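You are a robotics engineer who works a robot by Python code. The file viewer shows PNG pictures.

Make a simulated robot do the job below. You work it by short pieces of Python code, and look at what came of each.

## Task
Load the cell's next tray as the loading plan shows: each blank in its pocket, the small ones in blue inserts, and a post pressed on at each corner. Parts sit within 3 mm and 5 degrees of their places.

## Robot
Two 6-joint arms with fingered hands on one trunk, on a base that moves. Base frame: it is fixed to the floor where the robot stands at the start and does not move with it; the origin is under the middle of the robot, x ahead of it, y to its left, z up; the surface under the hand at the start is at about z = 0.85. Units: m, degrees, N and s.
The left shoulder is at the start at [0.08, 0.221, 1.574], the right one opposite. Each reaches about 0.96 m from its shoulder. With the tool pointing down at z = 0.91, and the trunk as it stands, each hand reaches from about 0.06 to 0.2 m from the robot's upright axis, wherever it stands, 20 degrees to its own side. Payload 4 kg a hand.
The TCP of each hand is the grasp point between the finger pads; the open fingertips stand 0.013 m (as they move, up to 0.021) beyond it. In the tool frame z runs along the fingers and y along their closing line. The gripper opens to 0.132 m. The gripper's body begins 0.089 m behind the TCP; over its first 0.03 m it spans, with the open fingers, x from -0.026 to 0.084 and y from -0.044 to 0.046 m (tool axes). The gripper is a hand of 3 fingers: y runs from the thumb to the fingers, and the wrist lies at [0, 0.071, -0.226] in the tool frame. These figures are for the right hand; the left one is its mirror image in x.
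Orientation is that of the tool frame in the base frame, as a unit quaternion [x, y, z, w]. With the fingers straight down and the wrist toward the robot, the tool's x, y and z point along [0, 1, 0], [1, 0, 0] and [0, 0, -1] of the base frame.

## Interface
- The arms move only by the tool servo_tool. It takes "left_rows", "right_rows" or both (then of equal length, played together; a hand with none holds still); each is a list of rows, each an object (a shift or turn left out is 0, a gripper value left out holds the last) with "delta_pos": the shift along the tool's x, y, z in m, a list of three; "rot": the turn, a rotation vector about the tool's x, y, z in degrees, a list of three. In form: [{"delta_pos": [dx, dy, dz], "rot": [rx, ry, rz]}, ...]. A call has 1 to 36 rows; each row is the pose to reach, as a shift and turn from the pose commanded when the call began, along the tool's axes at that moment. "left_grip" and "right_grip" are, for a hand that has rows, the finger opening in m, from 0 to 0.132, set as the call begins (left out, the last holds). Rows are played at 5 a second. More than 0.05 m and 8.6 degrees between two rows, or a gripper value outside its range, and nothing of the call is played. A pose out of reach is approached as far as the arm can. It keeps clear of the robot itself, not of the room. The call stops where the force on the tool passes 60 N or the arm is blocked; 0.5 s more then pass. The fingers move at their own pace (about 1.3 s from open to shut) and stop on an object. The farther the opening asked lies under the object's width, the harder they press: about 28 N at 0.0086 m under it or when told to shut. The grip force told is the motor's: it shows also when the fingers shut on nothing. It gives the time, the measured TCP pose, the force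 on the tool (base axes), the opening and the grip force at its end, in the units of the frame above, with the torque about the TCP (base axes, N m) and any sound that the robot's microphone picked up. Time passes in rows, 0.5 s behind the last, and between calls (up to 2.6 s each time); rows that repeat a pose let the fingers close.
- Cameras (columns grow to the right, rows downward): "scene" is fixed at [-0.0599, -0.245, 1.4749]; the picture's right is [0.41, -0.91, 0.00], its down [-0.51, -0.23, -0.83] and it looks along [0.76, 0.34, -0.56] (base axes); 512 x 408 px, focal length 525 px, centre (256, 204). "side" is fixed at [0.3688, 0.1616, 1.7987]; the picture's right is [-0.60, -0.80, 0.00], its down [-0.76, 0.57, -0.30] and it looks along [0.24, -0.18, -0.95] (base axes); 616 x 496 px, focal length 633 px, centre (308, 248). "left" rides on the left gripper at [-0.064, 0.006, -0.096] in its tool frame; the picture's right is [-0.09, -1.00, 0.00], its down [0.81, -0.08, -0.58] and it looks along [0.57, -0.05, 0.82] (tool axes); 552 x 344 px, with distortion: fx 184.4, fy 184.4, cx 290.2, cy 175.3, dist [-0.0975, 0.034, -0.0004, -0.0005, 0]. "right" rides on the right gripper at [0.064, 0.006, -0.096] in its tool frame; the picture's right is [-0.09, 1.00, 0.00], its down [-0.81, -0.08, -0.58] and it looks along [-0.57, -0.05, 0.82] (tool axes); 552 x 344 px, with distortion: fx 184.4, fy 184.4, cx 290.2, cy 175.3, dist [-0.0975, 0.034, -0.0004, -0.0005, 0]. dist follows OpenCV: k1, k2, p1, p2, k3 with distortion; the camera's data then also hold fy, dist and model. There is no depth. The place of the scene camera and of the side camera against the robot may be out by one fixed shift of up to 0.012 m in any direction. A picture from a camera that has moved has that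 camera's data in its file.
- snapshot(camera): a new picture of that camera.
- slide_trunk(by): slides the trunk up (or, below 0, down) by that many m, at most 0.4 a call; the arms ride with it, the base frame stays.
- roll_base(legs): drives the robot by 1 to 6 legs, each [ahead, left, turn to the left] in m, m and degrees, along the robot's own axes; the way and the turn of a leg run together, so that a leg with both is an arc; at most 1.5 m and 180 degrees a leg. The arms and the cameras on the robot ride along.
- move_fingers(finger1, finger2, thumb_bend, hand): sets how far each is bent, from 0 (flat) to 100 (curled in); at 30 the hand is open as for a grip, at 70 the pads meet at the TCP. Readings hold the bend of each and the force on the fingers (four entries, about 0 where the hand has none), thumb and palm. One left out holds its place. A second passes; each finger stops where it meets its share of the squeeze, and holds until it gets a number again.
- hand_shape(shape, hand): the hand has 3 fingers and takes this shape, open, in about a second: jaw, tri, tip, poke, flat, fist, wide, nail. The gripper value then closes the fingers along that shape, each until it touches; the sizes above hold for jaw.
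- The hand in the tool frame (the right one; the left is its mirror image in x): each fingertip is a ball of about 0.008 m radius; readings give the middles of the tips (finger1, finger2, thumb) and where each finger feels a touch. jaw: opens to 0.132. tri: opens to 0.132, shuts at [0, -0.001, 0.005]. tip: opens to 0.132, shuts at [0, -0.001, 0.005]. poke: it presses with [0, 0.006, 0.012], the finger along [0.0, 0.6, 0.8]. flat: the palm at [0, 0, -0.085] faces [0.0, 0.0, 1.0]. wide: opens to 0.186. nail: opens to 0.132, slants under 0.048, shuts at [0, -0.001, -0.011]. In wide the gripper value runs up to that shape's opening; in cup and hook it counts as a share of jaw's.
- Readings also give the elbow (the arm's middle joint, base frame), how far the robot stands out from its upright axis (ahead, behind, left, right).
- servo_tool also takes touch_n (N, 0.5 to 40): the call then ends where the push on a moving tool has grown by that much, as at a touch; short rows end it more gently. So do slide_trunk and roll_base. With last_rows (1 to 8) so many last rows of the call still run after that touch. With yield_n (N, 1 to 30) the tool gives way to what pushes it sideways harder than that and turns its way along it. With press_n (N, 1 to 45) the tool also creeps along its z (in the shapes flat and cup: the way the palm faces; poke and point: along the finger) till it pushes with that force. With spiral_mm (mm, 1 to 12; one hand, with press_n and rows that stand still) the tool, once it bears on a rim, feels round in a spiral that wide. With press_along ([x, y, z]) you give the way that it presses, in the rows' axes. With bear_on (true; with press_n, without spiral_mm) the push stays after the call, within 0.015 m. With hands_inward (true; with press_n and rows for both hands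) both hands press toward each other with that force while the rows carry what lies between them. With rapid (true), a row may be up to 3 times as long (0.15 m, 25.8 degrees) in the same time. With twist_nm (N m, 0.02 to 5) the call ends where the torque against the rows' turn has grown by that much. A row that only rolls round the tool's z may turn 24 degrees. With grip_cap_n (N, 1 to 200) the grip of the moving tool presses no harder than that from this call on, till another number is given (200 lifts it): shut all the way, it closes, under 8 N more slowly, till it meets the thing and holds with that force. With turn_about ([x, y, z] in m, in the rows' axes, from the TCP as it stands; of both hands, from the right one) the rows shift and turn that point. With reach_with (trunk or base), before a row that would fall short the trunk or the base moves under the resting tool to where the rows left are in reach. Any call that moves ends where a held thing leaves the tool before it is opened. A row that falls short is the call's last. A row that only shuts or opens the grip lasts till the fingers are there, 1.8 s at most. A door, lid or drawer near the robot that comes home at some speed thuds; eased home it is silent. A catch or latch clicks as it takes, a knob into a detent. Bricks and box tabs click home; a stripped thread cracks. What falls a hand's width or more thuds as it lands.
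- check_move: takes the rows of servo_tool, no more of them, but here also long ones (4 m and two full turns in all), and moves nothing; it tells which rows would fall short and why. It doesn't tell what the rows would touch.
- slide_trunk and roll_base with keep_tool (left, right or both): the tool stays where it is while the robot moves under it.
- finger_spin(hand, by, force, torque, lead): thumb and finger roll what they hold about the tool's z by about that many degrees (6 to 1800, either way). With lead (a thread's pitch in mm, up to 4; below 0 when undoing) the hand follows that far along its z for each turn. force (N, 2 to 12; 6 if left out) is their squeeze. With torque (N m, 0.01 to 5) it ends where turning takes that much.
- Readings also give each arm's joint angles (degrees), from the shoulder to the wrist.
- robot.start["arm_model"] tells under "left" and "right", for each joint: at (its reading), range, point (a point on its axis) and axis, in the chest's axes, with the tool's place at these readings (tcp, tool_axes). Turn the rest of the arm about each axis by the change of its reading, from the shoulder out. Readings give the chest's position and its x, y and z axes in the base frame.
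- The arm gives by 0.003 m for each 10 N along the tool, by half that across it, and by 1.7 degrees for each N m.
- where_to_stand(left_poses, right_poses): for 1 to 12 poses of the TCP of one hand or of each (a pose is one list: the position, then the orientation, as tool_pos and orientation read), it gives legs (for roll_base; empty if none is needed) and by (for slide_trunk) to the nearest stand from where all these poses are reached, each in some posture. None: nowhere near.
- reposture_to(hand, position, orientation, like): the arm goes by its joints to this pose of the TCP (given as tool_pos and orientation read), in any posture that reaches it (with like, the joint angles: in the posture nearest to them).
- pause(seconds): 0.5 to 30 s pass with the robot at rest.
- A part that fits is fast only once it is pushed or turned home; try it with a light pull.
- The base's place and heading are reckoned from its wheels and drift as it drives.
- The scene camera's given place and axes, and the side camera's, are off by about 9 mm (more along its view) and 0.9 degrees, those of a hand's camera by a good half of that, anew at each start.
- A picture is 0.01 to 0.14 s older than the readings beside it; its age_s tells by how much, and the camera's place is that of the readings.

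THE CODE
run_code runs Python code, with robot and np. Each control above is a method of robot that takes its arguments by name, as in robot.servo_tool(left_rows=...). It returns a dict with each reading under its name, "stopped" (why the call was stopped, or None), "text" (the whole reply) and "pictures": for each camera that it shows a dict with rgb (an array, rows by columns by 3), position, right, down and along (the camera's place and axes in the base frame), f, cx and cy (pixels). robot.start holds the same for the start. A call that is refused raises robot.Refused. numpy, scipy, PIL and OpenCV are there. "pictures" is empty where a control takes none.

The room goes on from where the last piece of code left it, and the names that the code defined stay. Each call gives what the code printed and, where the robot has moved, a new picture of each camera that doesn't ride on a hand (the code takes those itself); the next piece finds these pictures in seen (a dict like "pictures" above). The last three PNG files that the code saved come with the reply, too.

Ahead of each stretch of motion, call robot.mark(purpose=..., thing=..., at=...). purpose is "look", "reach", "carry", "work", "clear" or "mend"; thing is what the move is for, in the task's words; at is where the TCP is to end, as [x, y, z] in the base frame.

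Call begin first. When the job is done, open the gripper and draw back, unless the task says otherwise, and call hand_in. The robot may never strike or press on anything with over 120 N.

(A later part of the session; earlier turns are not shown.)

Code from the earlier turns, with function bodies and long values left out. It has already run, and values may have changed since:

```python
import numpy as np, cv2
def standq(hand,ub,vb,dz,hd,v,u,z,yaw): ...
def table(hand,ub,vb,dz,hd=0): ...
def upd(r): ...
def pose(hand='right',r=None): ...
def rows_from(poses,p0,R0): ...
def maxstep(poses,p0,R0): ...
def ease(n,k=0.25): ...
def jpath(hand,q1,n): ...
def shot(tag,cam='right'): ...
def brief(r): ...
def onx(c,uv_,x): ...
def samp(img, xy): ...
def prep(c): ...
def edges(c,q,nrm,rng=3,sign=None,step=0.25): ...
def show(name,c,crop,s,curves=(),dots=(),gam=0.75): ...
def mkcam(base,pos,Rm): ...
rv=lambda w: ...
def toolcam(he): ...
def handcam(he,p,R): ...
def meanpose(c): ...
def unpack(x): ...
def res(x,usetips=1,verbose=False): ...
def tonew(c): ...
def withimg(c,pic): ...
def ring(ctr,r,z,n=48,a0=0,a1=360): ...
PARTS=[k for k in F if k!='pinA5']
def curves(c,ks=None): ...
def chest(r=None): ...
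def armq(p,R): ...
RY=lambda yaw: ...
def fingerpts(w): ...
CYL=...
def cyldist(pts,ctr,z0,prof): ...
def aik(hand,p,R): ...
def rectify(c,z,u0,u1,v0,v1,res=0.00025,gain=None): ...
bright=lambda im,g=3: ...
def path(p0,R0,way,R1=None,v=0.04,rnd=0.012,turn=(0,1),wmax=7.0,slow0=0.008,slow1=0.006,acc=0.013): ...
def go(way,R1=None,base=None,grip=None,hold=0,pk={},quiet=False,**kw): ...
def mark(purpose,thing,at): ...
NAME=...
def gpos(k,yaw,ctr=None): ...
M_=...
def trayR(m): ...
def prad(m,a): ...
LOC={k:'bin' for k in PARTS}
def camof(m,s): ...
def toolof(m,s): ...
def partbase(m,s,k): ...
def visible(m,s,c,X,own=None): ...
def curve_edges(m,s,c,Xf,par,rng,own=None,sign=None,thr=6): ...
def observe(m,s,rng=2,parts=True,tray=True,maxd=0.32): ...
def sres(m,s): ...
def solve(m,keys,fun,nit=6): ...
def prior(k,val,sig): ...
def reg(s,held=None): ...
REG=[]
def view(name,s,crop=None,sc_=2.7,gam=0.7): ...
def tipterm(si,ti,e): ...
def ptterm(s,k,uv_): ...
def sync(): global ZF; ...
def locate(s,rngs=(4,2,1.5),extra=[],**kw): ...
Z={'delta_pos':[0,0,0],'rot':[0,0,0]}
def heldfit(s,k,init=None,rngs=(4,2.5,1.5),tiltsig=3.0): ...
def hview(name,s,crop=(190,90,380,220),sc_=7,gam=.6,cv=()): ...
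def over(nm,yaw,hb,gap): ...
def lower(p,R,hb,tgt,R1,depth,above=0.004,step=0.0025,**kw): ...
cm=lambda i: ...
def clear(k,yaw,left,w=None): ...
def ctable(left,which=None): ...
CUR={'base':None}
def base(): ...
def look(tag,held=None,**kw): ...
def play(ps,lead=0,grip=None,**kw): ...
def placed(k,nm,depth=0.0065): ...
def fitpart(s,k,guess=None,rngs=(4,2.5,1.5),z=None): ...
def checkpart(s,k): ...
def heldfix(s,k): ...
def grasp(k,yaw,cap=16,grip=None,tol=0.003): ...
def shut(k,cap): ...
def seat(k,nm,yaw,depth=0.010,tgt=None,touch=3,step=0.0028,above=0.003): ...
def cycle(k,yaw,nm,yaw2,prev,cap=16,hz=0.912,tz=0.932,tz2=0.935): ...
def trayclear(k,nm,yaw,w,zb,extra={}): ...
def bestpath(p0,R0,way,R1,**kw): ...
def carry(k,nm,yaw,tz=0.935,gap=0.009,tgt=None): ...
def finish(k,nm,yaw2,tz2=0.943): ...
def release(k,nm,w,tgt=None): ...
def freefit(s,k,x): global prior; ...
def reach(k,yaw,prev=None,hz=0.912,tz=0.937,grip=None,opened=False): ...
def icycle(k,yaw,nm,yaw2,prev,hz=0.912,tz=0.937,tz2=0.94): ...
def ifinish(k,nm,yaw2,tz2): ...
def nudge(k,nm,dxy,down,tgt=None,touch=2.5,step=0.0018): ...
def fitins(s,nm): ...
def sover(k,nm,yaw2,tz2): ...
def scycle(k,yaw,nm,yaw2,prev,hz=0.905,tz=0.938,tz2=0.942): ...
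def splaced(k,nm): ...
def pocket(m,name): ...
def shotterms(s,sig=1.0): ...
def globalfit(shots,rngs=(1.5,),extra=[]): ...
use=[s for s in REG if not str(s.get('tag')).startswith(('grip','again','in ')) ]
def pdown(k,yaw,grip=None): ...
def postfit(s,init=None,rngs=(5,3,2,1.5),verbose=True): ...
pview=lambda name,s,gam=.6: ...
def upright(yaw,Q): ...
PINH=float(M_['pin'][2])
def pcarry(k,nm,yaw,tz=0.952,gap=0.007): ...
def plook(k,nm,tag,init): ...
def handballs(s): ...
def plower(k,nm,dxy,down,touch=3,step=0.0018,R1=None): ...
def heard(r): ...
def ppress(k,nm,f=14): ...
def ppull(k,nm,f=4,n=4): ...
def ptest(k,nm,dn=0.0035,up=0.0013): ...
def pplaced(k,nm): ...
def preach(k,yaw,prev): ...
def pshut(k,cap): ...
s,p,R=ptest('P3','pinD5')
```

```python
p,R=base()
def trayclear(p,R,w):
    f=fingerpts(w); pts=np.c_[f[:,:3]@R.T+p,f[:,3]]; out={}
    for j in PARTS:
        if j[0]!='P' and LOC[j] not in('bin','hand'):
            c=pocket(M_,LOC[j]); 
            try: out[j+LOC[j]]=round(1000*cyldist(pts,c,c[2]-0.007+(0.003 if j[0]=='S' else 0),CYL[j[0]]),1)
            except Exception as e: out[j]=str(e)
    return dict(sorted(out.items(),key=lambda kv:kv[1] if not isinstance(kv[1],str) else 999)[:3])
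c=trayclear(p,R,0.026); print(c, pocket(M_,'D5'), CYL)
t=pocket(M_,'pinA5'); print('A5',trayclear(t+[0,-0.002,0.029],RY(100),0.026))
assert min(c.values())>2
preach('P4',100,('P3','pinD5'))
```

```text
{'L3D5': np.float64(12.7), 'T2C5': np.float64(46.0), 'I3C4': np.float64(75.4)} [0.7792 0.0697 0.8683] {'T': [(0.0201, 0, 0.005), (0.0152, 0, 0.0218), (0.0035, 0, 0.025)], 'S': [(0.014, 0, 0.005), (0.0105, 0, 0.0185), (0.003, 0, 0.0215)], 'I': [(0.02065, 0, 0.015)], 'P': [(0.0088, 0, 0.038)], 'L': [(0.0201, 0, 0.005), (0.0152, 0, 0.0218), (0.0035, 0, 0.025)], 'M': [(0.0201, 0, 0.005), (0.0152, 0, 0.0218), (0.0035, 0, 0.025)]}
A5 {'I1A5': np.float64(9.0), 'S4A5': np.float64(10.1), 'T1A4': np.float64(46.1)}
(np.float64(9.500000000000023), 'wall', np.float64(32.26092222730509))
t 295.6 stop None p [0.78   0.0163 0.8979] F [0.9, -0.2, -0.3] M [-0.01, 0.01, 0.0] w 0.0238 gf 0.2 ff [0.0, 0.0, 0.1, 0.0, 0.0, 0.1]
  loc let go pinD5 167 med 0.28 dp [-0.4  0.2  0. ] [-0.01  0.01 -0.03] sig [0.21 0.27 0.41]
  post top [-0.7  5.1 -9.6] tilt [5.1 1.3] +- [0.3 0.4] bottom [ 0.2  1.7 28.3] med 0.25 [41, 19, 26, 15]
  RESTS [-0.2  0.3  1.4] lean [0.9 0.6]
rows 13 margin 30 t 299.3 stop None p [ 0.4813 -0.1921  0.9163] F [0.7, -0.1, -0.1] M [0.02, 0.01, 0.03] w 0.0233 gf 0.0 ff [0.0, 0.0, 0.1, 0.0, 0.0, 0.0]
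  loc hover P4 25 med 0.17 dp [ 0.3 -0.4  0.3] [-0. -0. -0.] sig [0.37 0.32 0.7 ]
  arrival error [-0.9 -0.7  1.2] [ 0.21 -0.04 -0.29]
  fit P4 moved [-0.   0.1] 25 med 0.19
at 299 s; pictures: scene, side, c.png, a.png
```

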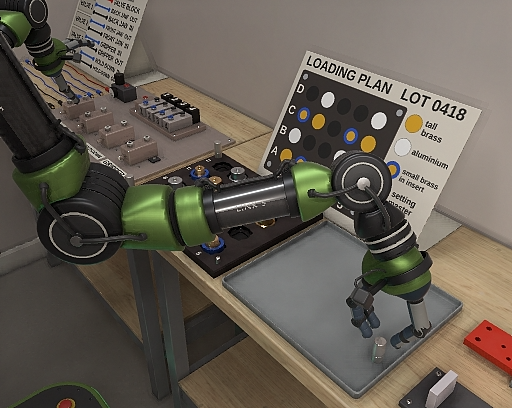

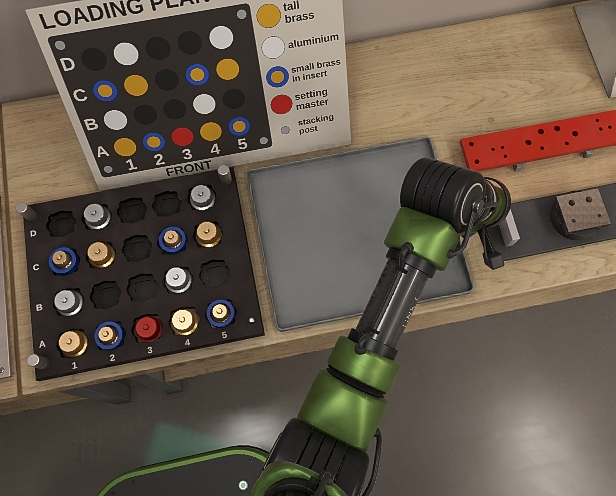

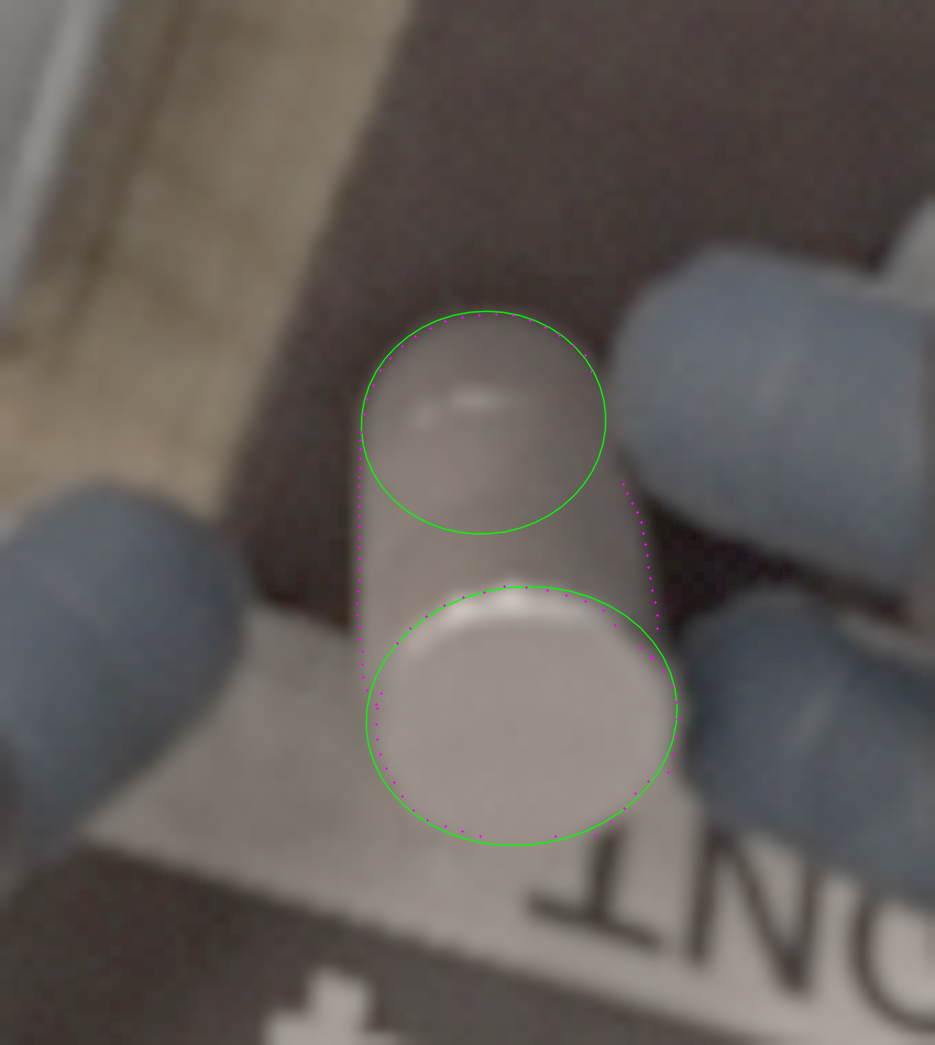

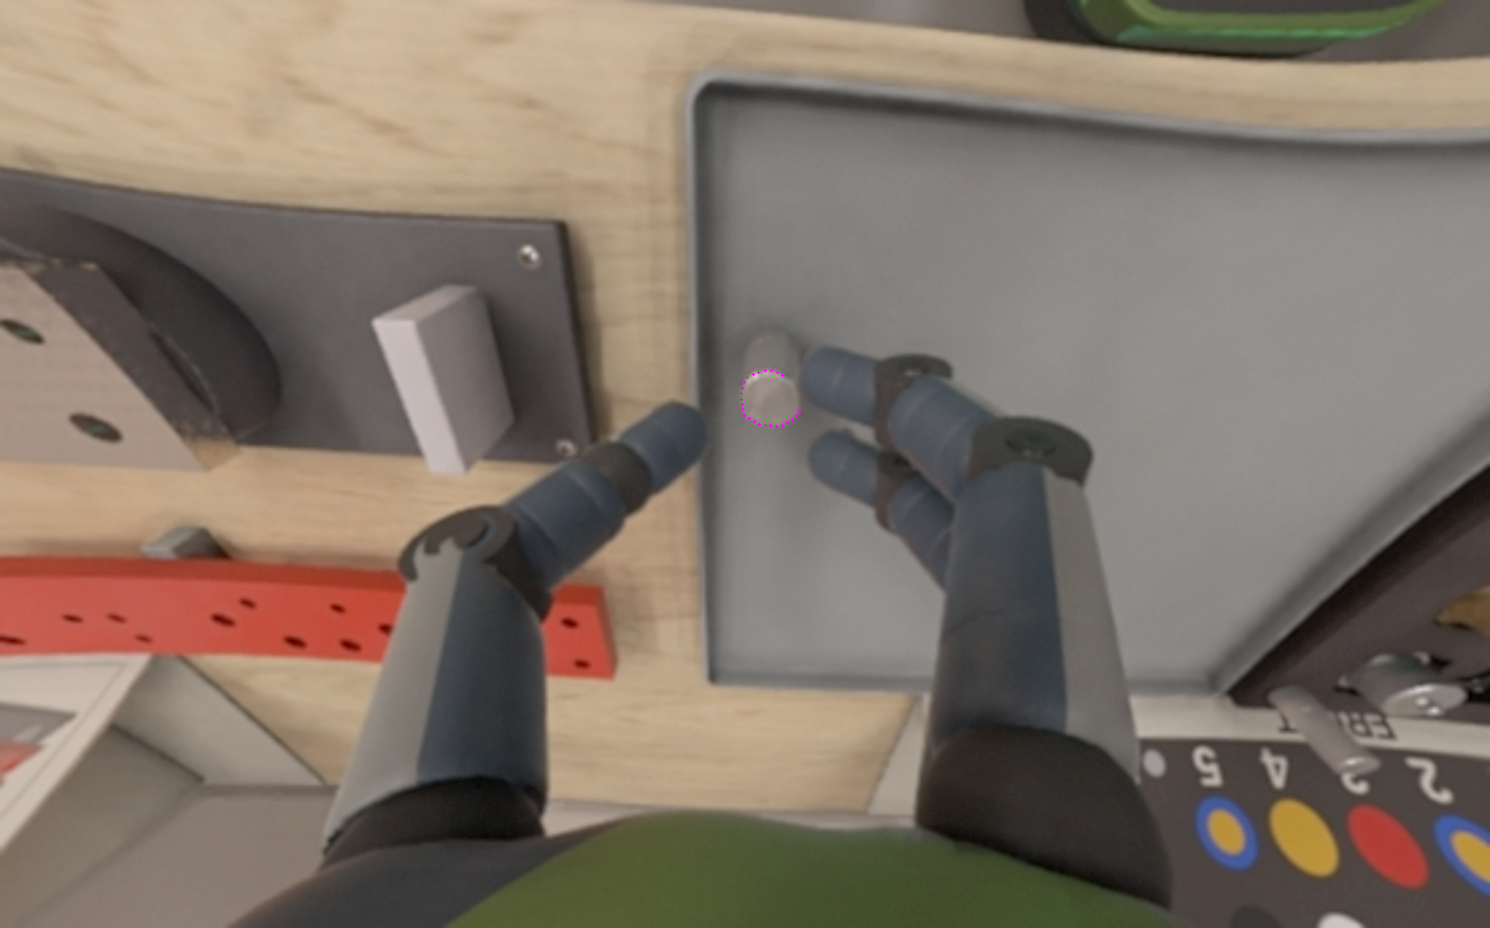

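```python
s=pdown('P4',100)
s2=pshut('P4',16)
pview('a.png',s2,.5)
for yaw in (95,100,105):
    R1=upright(yaw,s2['hQ']); t=pocket(M_,'pinA5'); e=t+[0,0,PINH+.009]-R1@s2['hb']
    print(yaw,[round(float(armq(np.r_[e[:2],z],R1)[1]),1) for z in (0.897,e[2],0.935,0.945,0.952)])
```

```text
rows 4 margin 37 t 300.7 stop None p [ 0.4818 -0.1922  0.8861] F [0.0, -0.6, 1.1] M [-0.03, 0.04, 0.0] w 0.0233 gf 0.1 ff [0.0, 0.1, 0.0, 0.0, 0.1, 0.1]
  loc at P4 28 med 0.14 dp [0.1 0.3 0.1] [-0.  0. -0.] sig [0.39 0.29 0.63]
  arrival error [0.2 0.2 0.1] [-0.3  -0.13  0.25]
  fit P4 moved [-0. -0.] 28 med 0.17
  part in tool [ 0.3  2.  31.1]
t 302.1 stop None p [ 0.4822 -0.192   0.8861] F [-0.7, -0.2, 0.3] M [0.0, 0.03, -0.03] w 0.0081 gf 11.8 ff [5.7, 4.6, 0.0, 0.0, 10.5, 0.0]
  tips [ 12.4  12.7   5.4 -12.   10.7   4.8   0.3 -11.5   4. ]
  post top [ 0.6  2.8 -7.6] tilt [ 2.6 -1.2] +- [0.4 0.5] bottom [-0.2  1.1 30.4] med 0.22 [48, 9, 11, 7]
95 [13.6, 10.7, 8.6, 7.3, 6.4]
100 [14.9, 11.6, 9.4, 8.0, 7.1]
105 [14.1, 10.9, 8.6, 7.3, 6.3]
at 302 s; pictures: scene, side, a.png
```

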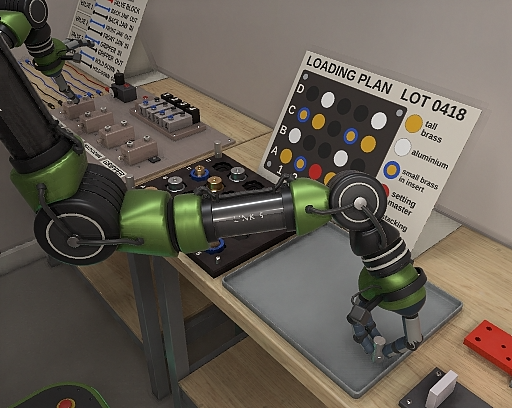

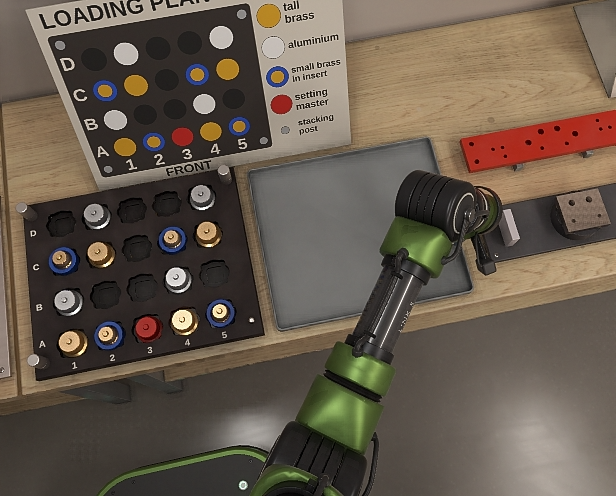

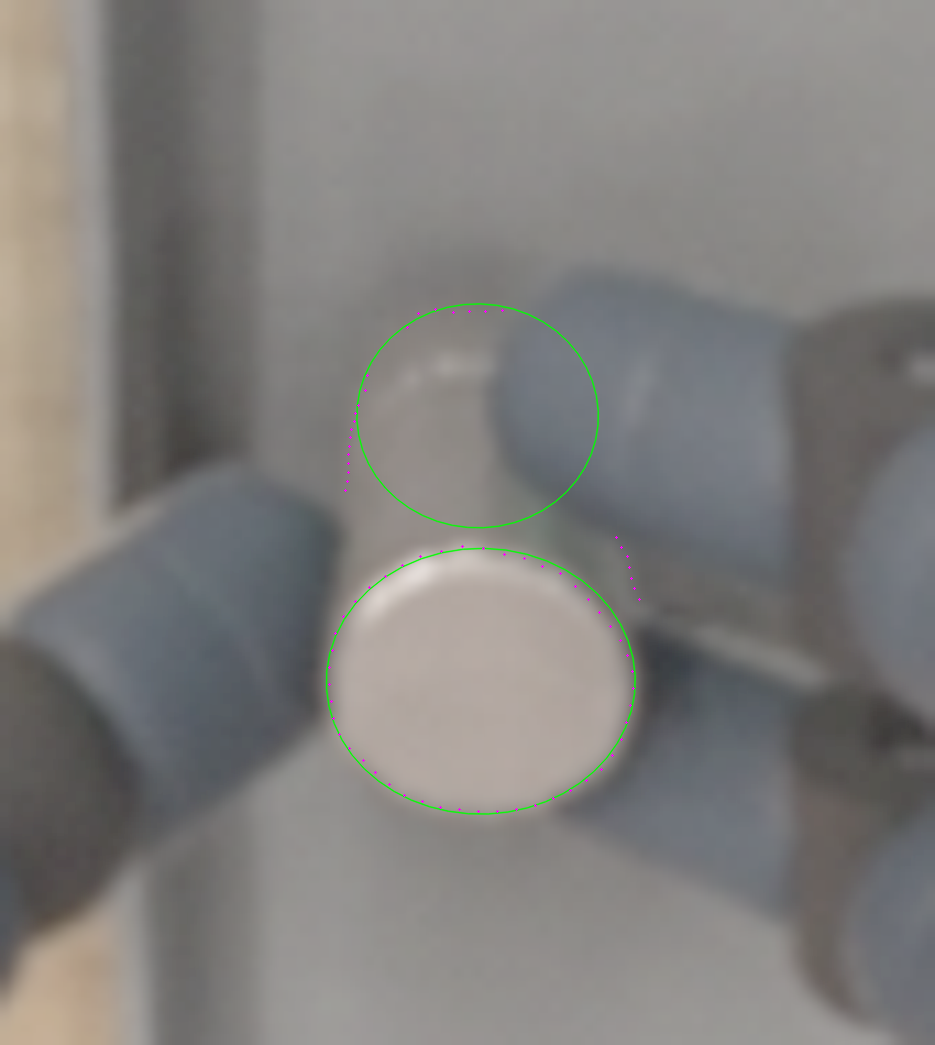

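```python
s,p,R=pcarry('P4','pinA5',100,tz=0.942,gap=0.009)
pview('a.png',s,.5)
```

```text
rows 13 margin 9 t 305.2 stop None p [0.5697 0.1183 0.9189] F [-0.3, 0.1, -0.7] M [-0.01, -0.03, -0.01] w 0.0074 gf 11.3 ff [6.5, 5.6, 0.0, 0.0, 10.7, 0.0]
  loc over pinA5 203 med 0.29 dp [ 0.6  1.  -0.3] [ 0.01 -0.02  0.03] sig [0.26 0.3  0.32]
  arrival error [3.  0.8 0.3] [-0.07  0.17 -0.32]
  post top [ 0.4  2.9 -7.8] tilt [1.8 1.3] +- [0.4 0.4] bottom [ 1.3  1.6 30.3] med 0.13 [48, 12, 12]
  bottom - pin foot [ 1.6  1.7 20.8] lean [ 2.4 -1.3] top [ 3.2  0.8 58.8]
at 305 s; pictures: scene, side, a.png
```

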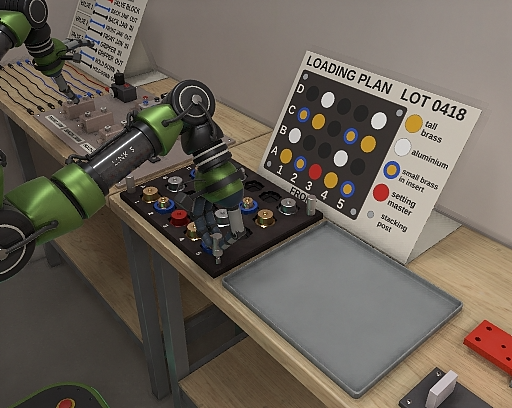

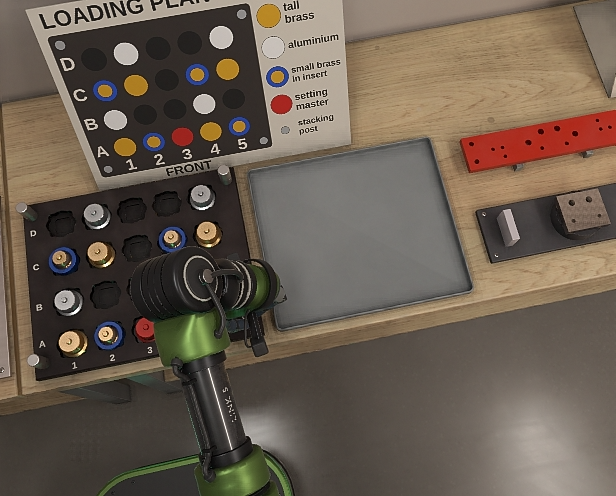

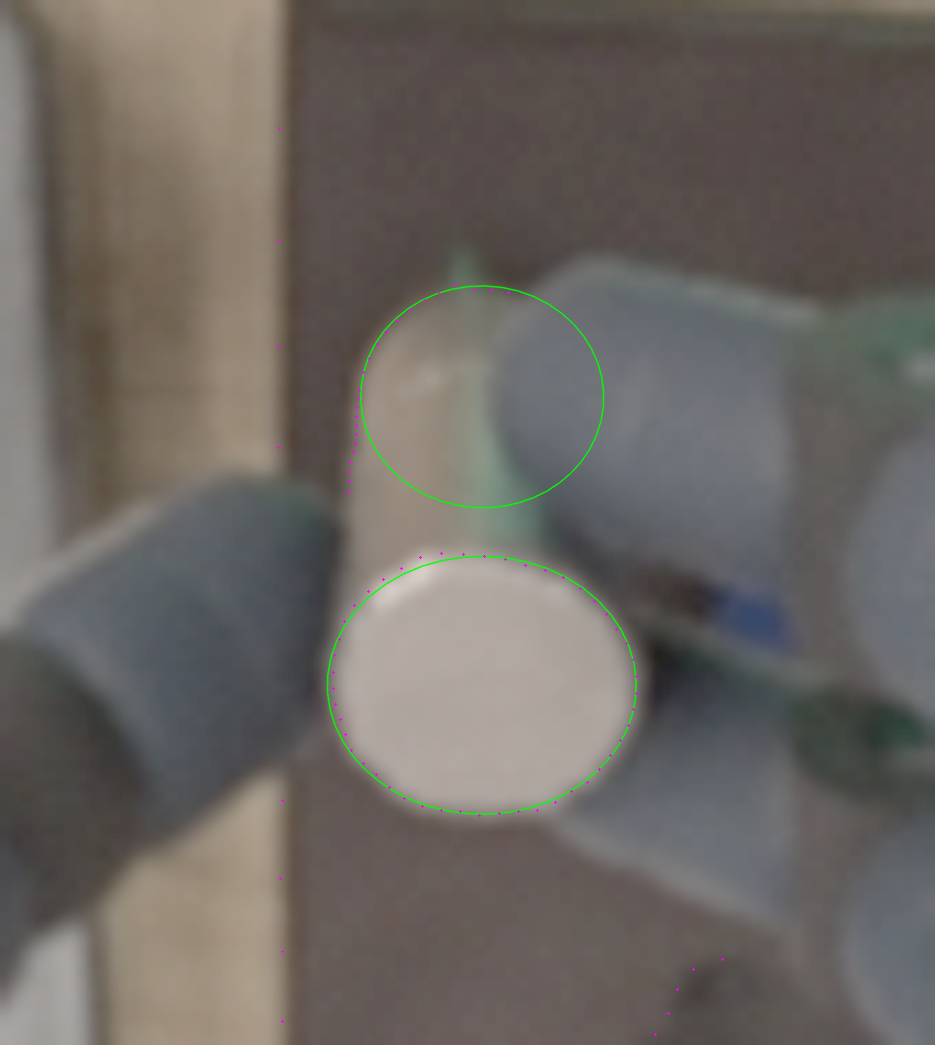

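```python
from scipy.spatial.transform import Rotation as Rot_
p,R=base(); hb=CUR['s']['hb']; a=np.radians([1.4,-0.9])   # lean to take out
dR=Rot_.from_rotvec([a[1],-a[0],0]).as_matrix(); R1=dR@R
keep=(R@hb-R1@hb); print('keep',keep*1000,'lean after',np.degrees((R1@CUR['s']['hQ'])[:2,2]*np.sign((R1@CUR['s']['hQ'])[2,2])))
dxy=np.array([-0.0020,-0.0015])+keep[:2]; print(dxy)
s,p,R=plower('P4','pinA5',dxy,0.0243,R1=R1)
pview('a.png',s,.5)
```

```text
keep [-0.7382  0.4745  0.068 ] lean after [ 1.0444 -0.4234]
[-0.0027 -0.001 ]
rows 14 margin 11 t 308.5 stop stopped in row 14 (right hand): the force on the tool changed by as much as was asked; the commanded pose now lies on the row's line, as far along as the tool got p [0.5659 0.1184 0.8989] F [3.0, 0.6, -1.2] M [0.01, -0.01, -0.03] w 0.0072 gf 14.2 ff [7.5, 7.9, 0.0, 0.0, 12.4, 0.0]
   heard: snap
  loc on pinA5 221 med 0.29 dp [ 0.7 -0.2  0.3] [ 0.03 -0.03 -0.04] sig [0.24 0.28 0.3 ]
  post top [ 0.4  3.1 -7.8] tilt [1.7 0.4] +- [0.4 0.4] bottom [ 0.7  2.  30.2] med 0.17 [48, 11, 12, 3]
  bottom - pin foot [ 0.  -0.1  1.3] lean [ 0.1 -0.6] top [ 0.1 -0.5 39.4]
at 308 s; pictures: scene, side, a.png
```

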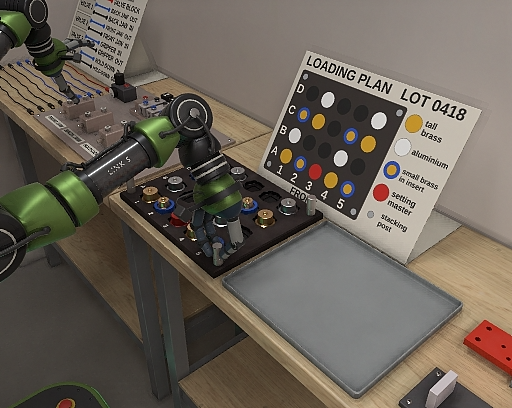

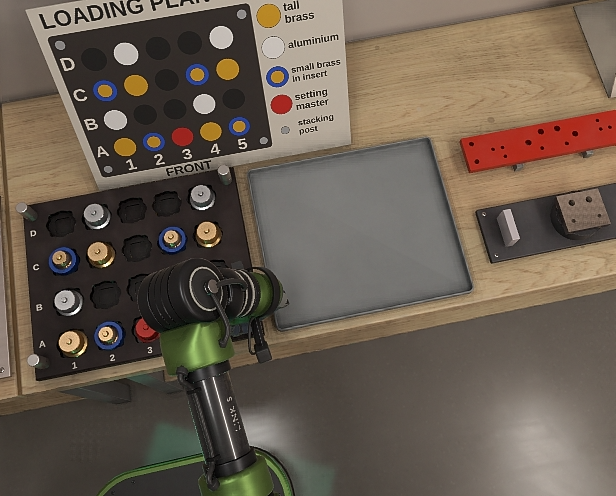

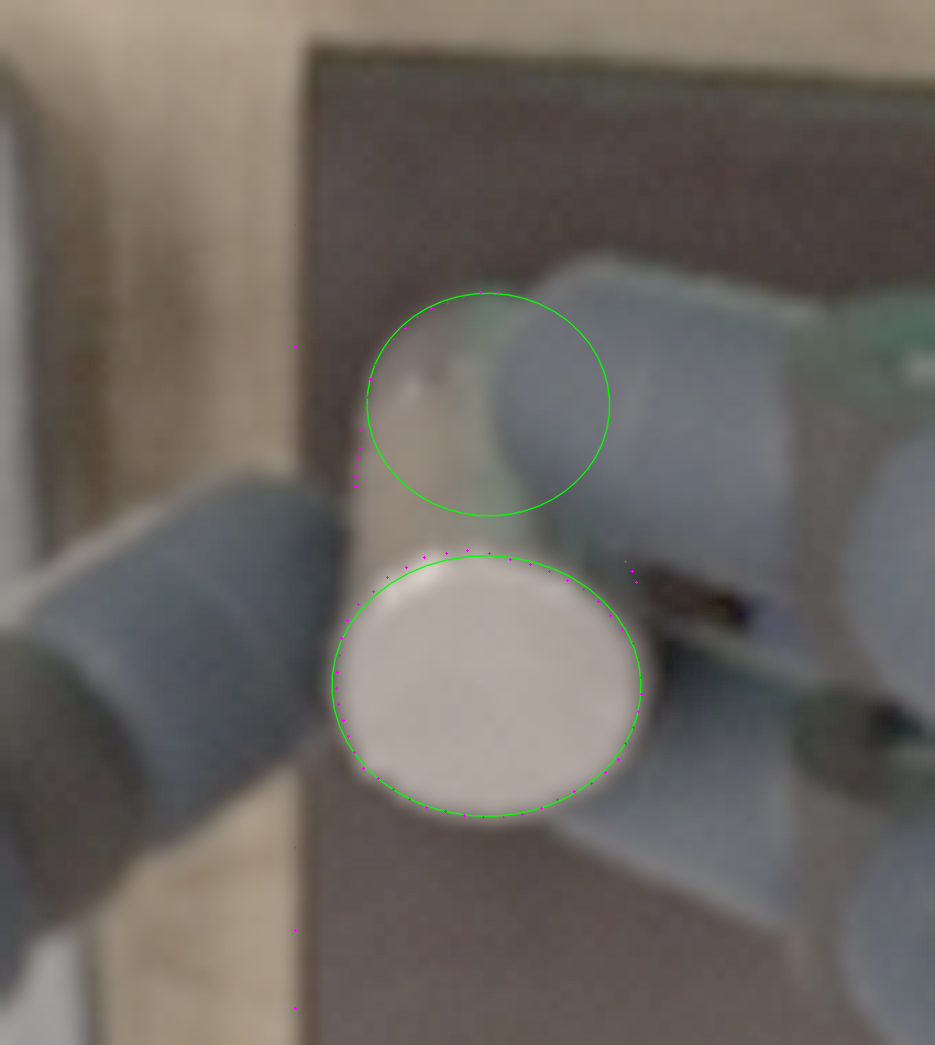

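```python
s,p,R=ptest('P4','pinA5')
print(trayclear(p,R,0.026),trayclear(p,R,0.030))
```

```text
rows 10 margin 14 t 310.5 stop None p [0.5661 0.1184 0.899 ] F [4.4, 0.3, -6.1] M [0.0, -0.05, 0.0] w 0.0075 gf 15.9 ff [8.9, 10.1, 0.0, 0.0, 14.2, 0.0]
  mean [4.85, 0.38, -5.69]
  loc pulled pinA5 222 med 0.34 dp [ 0.6 -0.2  0.2] [ 0.04 -0.04 -0.03] sig [0.25 0.28 0.3 ]
  post top [ 0.2  3.3 -7.8] tilt [2. 1.] +- [0.4 0.4] bottom [ 0.9  2.  30.2] med 0.14 [48, 12, 13, 5]
  bottom - pin foot [-0.  -0.1  1.3] lean [ 0.8 -0.4] top [ 0.5 -0.4 39.4]
{'I1A5': np.float64(12.3), 'S4A5': np.float64(13.0), 'T1A4': np.float64(49.2)} {'S4A5': np.float64(11.8), 'I1A5': np.float64(12.0), 'T1A4': np.float64(48.1)}
at 311 s; pictures: scene, side
```

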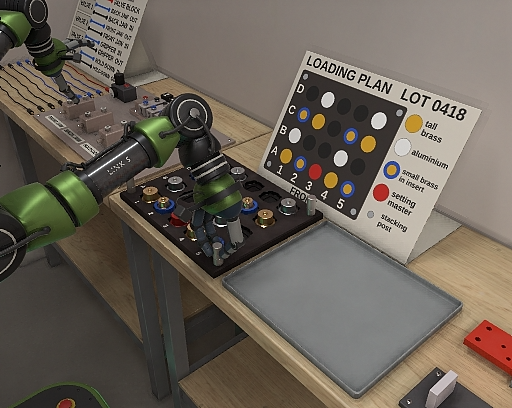

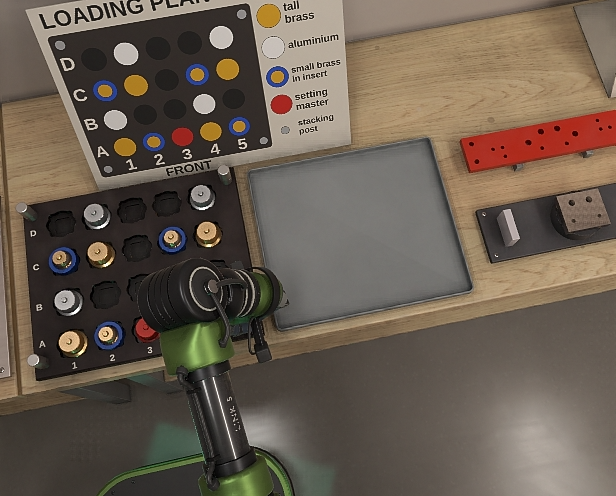

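```python
for q in ([0.58,-0.08,1.0],[0.55,-0.10,1.0],[0.55,-0.12,1.02],[0.52,-0.15,1.02]):
    print(q,[round(float(armq(np.array(q),RY(y))[1]),1) for y in (95,100,105,110,115)])
p0,R0=base()
mark('clear',NAME['P'],np.r_[p0[:2],0.955])
r=upd(robot.servo_tool(right_rows=[Z],right_grip=0.028)); heard(r); brief(r)
s=reg(shot('let go pinA5'),'P4'); p0,R0=CUR['base']=locate(s); b,Q=postfit(s,CUR['s']['px'],rngs=(3,2,1.5))
print('  RESTS',((p0+R0@b-pocket(M_,'pinA5'))*1000).round(1),'lean',np.degrees((R0@Q)[:2,2]).round(1)); pview('c.png',s,.5)
ps=path(p0,R0,[np.r_[p0[:2],.935],np.r_[p0[:2]+[0.008,-0.012],.957]],R0,rnd=0.009)
print(len(ps),min(armq(p,R)[1] for p,R in ps))
r=play(ps); pplaced('P4','pinA5')
s,p,R=look('above pinA5'); view('a.png',s,gam=.7)
```

```text
[0.58, -0.08, 1.0] [17.9, 20.5, 19.5, 18.5, 17.7]
[0.55, -0.1, 1.0] [20.1, 19.3, 18.3, 17.5, 16.7]
[0.55, -0.12, 1.02] [19.0, 20.2, 19.2, 18.4, 17.6]
[0.52, -0.15, 1.02] [21.8, 21.3, 20.5, 19.7, 19.0]
t 313.0 stop None p [0.566  0.1183 0.8985] F [0.8, 0.0, -1.0] M [0.04, 0.03, 0.02] w 0.028 gf 0.1 ff [0.1, 0.0, 0.0, 0.1, 0.1, 0.0]
  loc let go pinA5 236 med 0.27 dp [ 0.6 -0.2  0.3] [ 0.03 -0.04 -0.03] sig [0.24 0.25 0.3 ]
  post top [-0.1  3.6 -8.3] tilt [1.8 1.6] +- [0.3 0.4] bottom [ 1.   2.4 29.8] med 0.24 [47, 19, 26, 23]
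  RESTS [-0.1  0.3  1.3] lean [ 1.4 -0.8]
4 7.732993521802385
rows 4 margin 8 t 314.4 stop None p [0.5724 0.1065 0.9605] F [0.0, -0.3, -0.6] M [0.0, -0.03, -0.01] w 0.0279 gf 0.0 ff [0.0, 0.1, 0.0, 0.1, 0.0, 0.1]
  loc above pinA5 188 med 0.31 dp [ 0.8 -0.2 -0.8] [-0.02 -0.03 -0.12] sig [0.26 0.24 0.4 ]
  arrival error [-1.9 -0.   3.2] [-0.12 -0.   -0.16]
at 314 s; pictures: scene, side, c.png, a.png
```

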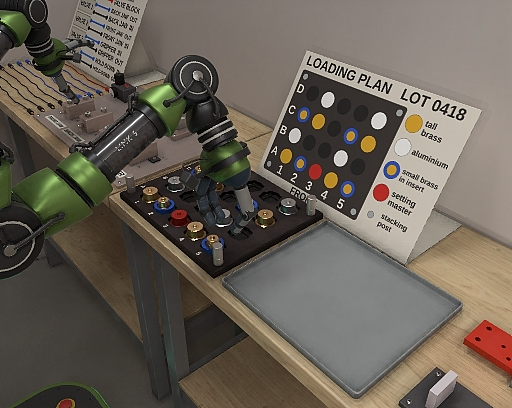

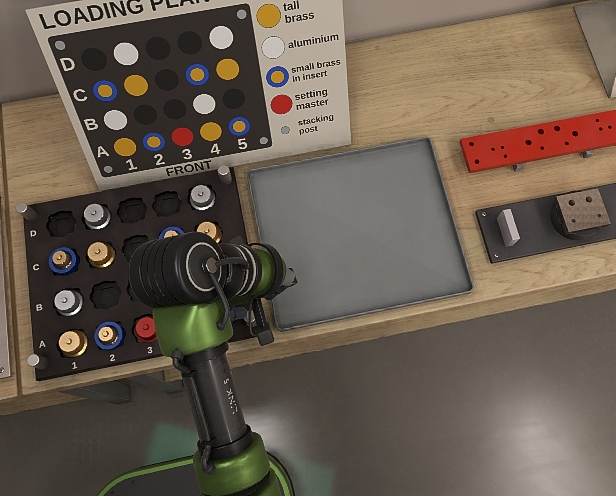

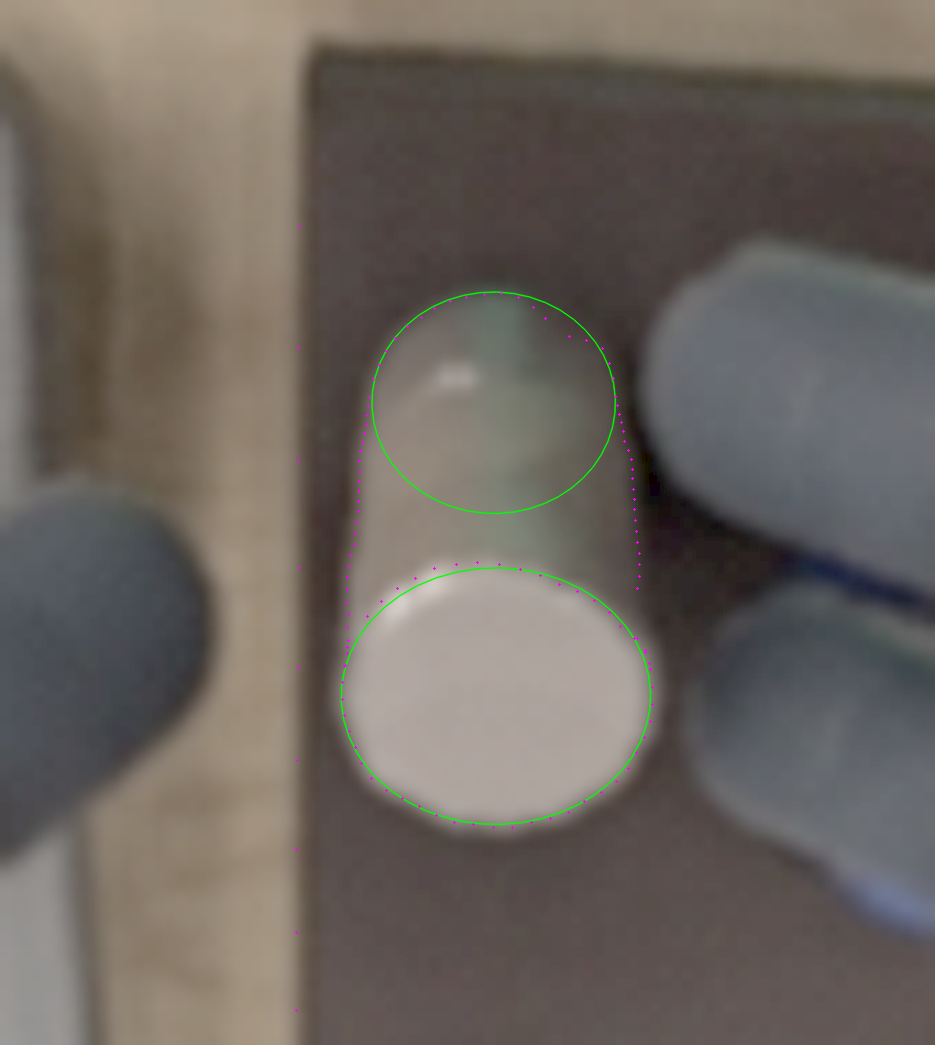

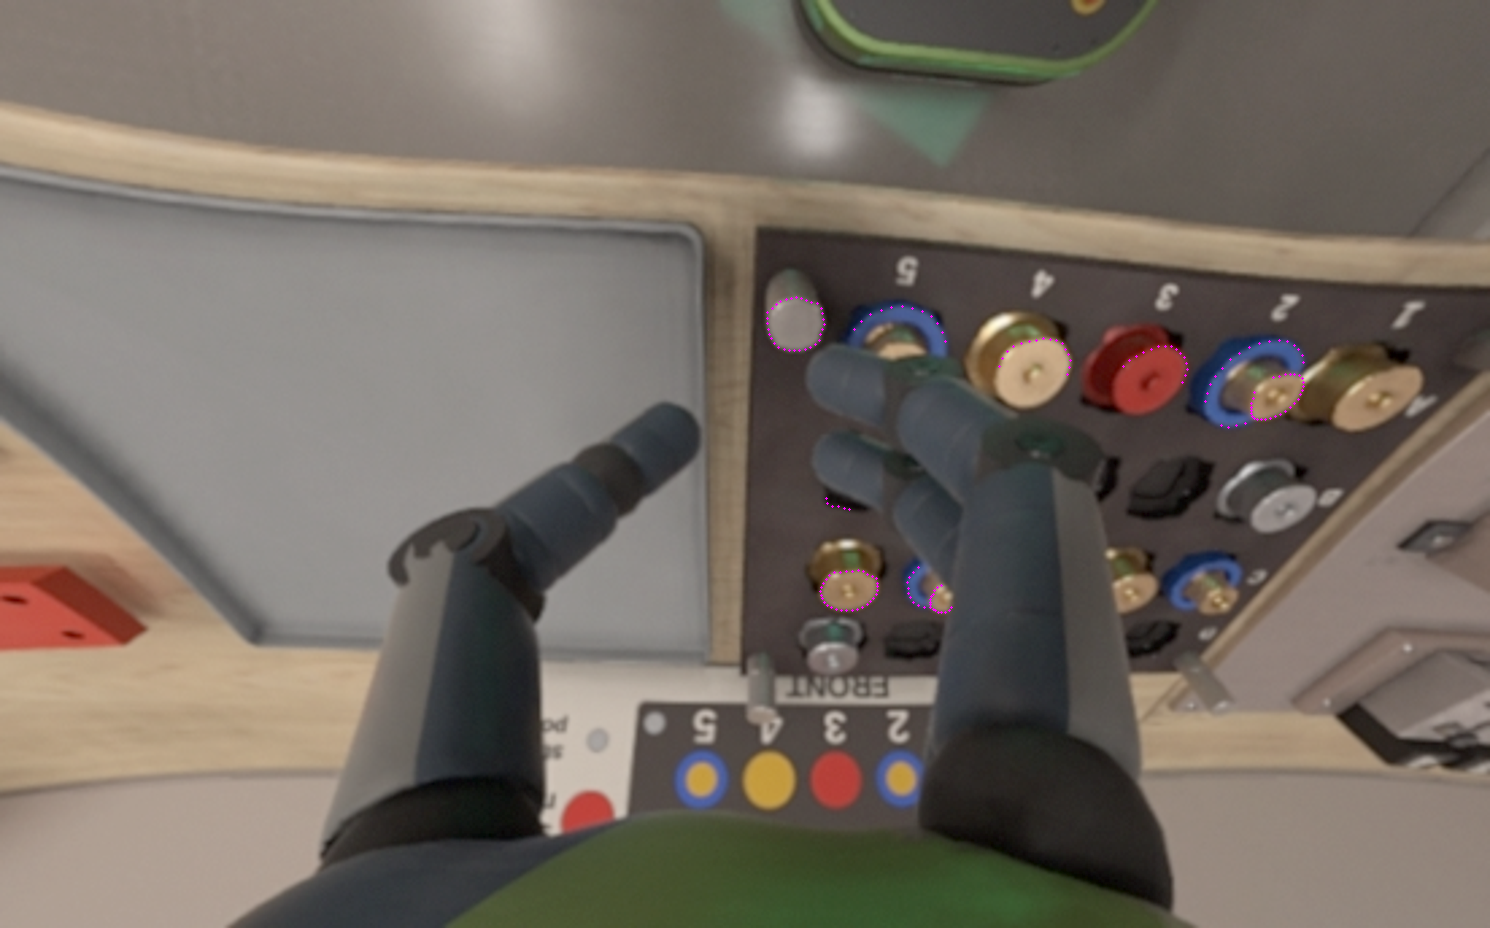

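```python
print([(s['id'],s['tag']) for s in REG])
print([(s['id'],s['tag']) for s in use])
```

```text
Traceback (most recent call last):
  File "code93", line 1, in <module>
    print([(s['id'],s['tag']) for s in REG])
                    ~^^^^^^^
KeyError: 'tag'
at 314 s; pictures: none, as the robot has not moved
```

```python
import time; t0=time.time()
new=[REG[i] for i in (101,105,109,112,113,117,120,121,124,127,128,131,134,135)]
use2=use+new
globalfit(use2,rngs=(2,1.5)); print(time.time()-t0)
```

```text
med [0.24 0.17 0.18 0.17 0.19 0.15 0.26 0.2  0.23 0.18 0.22 0.25 0.19 0.23 0.25 0.2  0.22 0.23 0.18 0.2  0.25 0.22 0.22 0.24 0.21 0.26 0.27 0.19 0.21 0.23 0.15
 0.21 0.27 0.21 0.23 0.26 0.25 0.2  0.19 0.23 0.25 0.21 0.25 0.27 0.28 0.2  0.21 0.24 0.24 0.2  0.25 0.22 0.23 0.32 0.29 0.26 0.26 0.35 0.24 0.2  0.24 0.19
 0.23 0.28 0.3  0.23 0.24 0.27 0.24 0.21 0.26 0.24 0.31 0.29 0.26 0.16 0.24 0.25 0.24]
he [-2.3142  7.3586 -9.2912] [0.3002 0.315  0.0653] [0.2036 0.1618 0.3409]
tray [ 739.88  211.98  868.25 -441.02]; pitch [55.92 64.25]; shape [22.47 -0.63 -0.82 -0.28  0.91 -0.05 -0.28]; pin [155.93 117.65  11.32   3.72]; rim [168.99 169.6  138.26 138.65]; zf [855.89]; dpinA1 [ 0.02 -0.09]; dpinA5 [-0.07  0.19]; dpinD1 [-0.08 -0.26]; dpinD5 [ 0.04 -0.59]; Ttop [15.41 22.11]; Tfl [20.2   3.19]; Ltop [15.55 21.88]; Lfl [20.19  3.24]; Mtop [15.44 21.79]; Mfl [20.18 -0.63]; Stop [10.48 18.8 ]; Sfl [14.    3.22]; Itop [20.75 15.36]; Iin [14.57 14.66]; Ibot [20.65 -0.  ]; Ptop [ 8.83 38.12]; 
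L1@ B4 [ 1.5 -0.2 -7.1] [0.2 0.2 0.4]
M@ A3 [-1.9 -0.9 -7. ] [0.2 0.2 0.4]
L2@ B1 [ 0.   0.9 -7.1] [0.2 0.2 0.4]
T4@ A1 [ 0.4 -0.3 -7.5] [0.3 0.2 0.4]
T3@ C2 [ 1.3 -0.1 -7.3] [0.2 0.2 0.4]
T2@ C5 [ 0.3 -1.  -7.1] [0.2 0.2 0.4]
T1@ A4 [-1.   0.4 -6.6] [0.2 0.2 0.4]
L4@ D2 [ 0.8 -0.9 -7. ] [0.3 0.2 0.4]
L3@ D5 [-1.3 -0.7 -7. ] [0.3 0.2 0.4]
I4@ A2 [-0.2  0.4 -7.5] [0.2 0.2 0.4]
I2@ C1 [ 0.6  0.2 -7.1] [0.4 0.3 0.4]
I1@ A5 [-0.4  0.1 -7.2] [0.2 0.3 0.4]
I3@ C4 [ 0.  -1.  -7.7] [0.2 0.2 0.4]
S3@ C1 [-0.6  0.1  3. ] [0.4 0.3 0.4]
S2@ A2 [-0.3  0.6  1.6] [0.3 0.2 0.4]
S1@ C4 [-0.9 -2.1  1.9] [0.4 0.3 0.4]
S4@ A5 [-0.7  0.3  1.8] [0.3 1.5 1.3]
P1@ pinD1 [-0.3  0.1  1.5] [1.8 0.6 0.8]
P2@ pinA1 [-0.1 -0.1  0. ] [2. 2. 2.]
P3@ pinD5 [-0.1  0.1  0. ] [2. 2. 2.]
P4@ pinA5 [-0.1 -0.1  1.9] [0.6 0.4 1.6]
91.6581552028656
at 314 s; pictures: none, as the robot has not moved
```

```python
SC_before=[robot.snapshot(camera='scene')['pictures']['scene'] for _ in range(4)]
p0,R0=base(); e=np.array([0.56,-0.09,1.02])
mark('clear','loaded tray',e)
ps=path(p0,R0,[e],RY(100)); print(len(ps),min(armq(p,R)[1] for p,R in ps))
r=play(ps,grip=0.132); assert not r['stopped']
s,p,R=look('drawn back'); view('a.png',s,gam=.7)
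from PIL import Image
SD=[robot.snapshot(camera='side')['pictures']['side'] for _ in range(8)]
av=np.mean([c['rgb'].astype(float) for c in SD],0)
crop=(255*(av[150:395,0:290]/255)**.75).clip(0,255).astype(np.uint8)
Image.fromarray(crop).resize((290*5,245*5),Image.BICUBIC).save('b.png')
```

```text
8 7.196012456881263
rows 8 margin 7 t 316.6 stop None p [ 0.5607 -0.0913  1.0204] F [-0.1, -0.1, 0.1] M [-0.01, 0.03, 0.0] w 0.131 gf 0.2 ff [0.0, 0.0, 0.0, 0.1, 0.1, 0.0]
  loc drawn back 138 med 0.28 dp [ 0.3  0.1 -0.1] [-0.   -0.06  0.04] sig [0.45 0.53 0.62]
  arrival error [ 0.6 -0.6 -0.4] [ 0.32 -0.16  0.38]
at 317 s; pictures: scene, side, a.png, b.png
```

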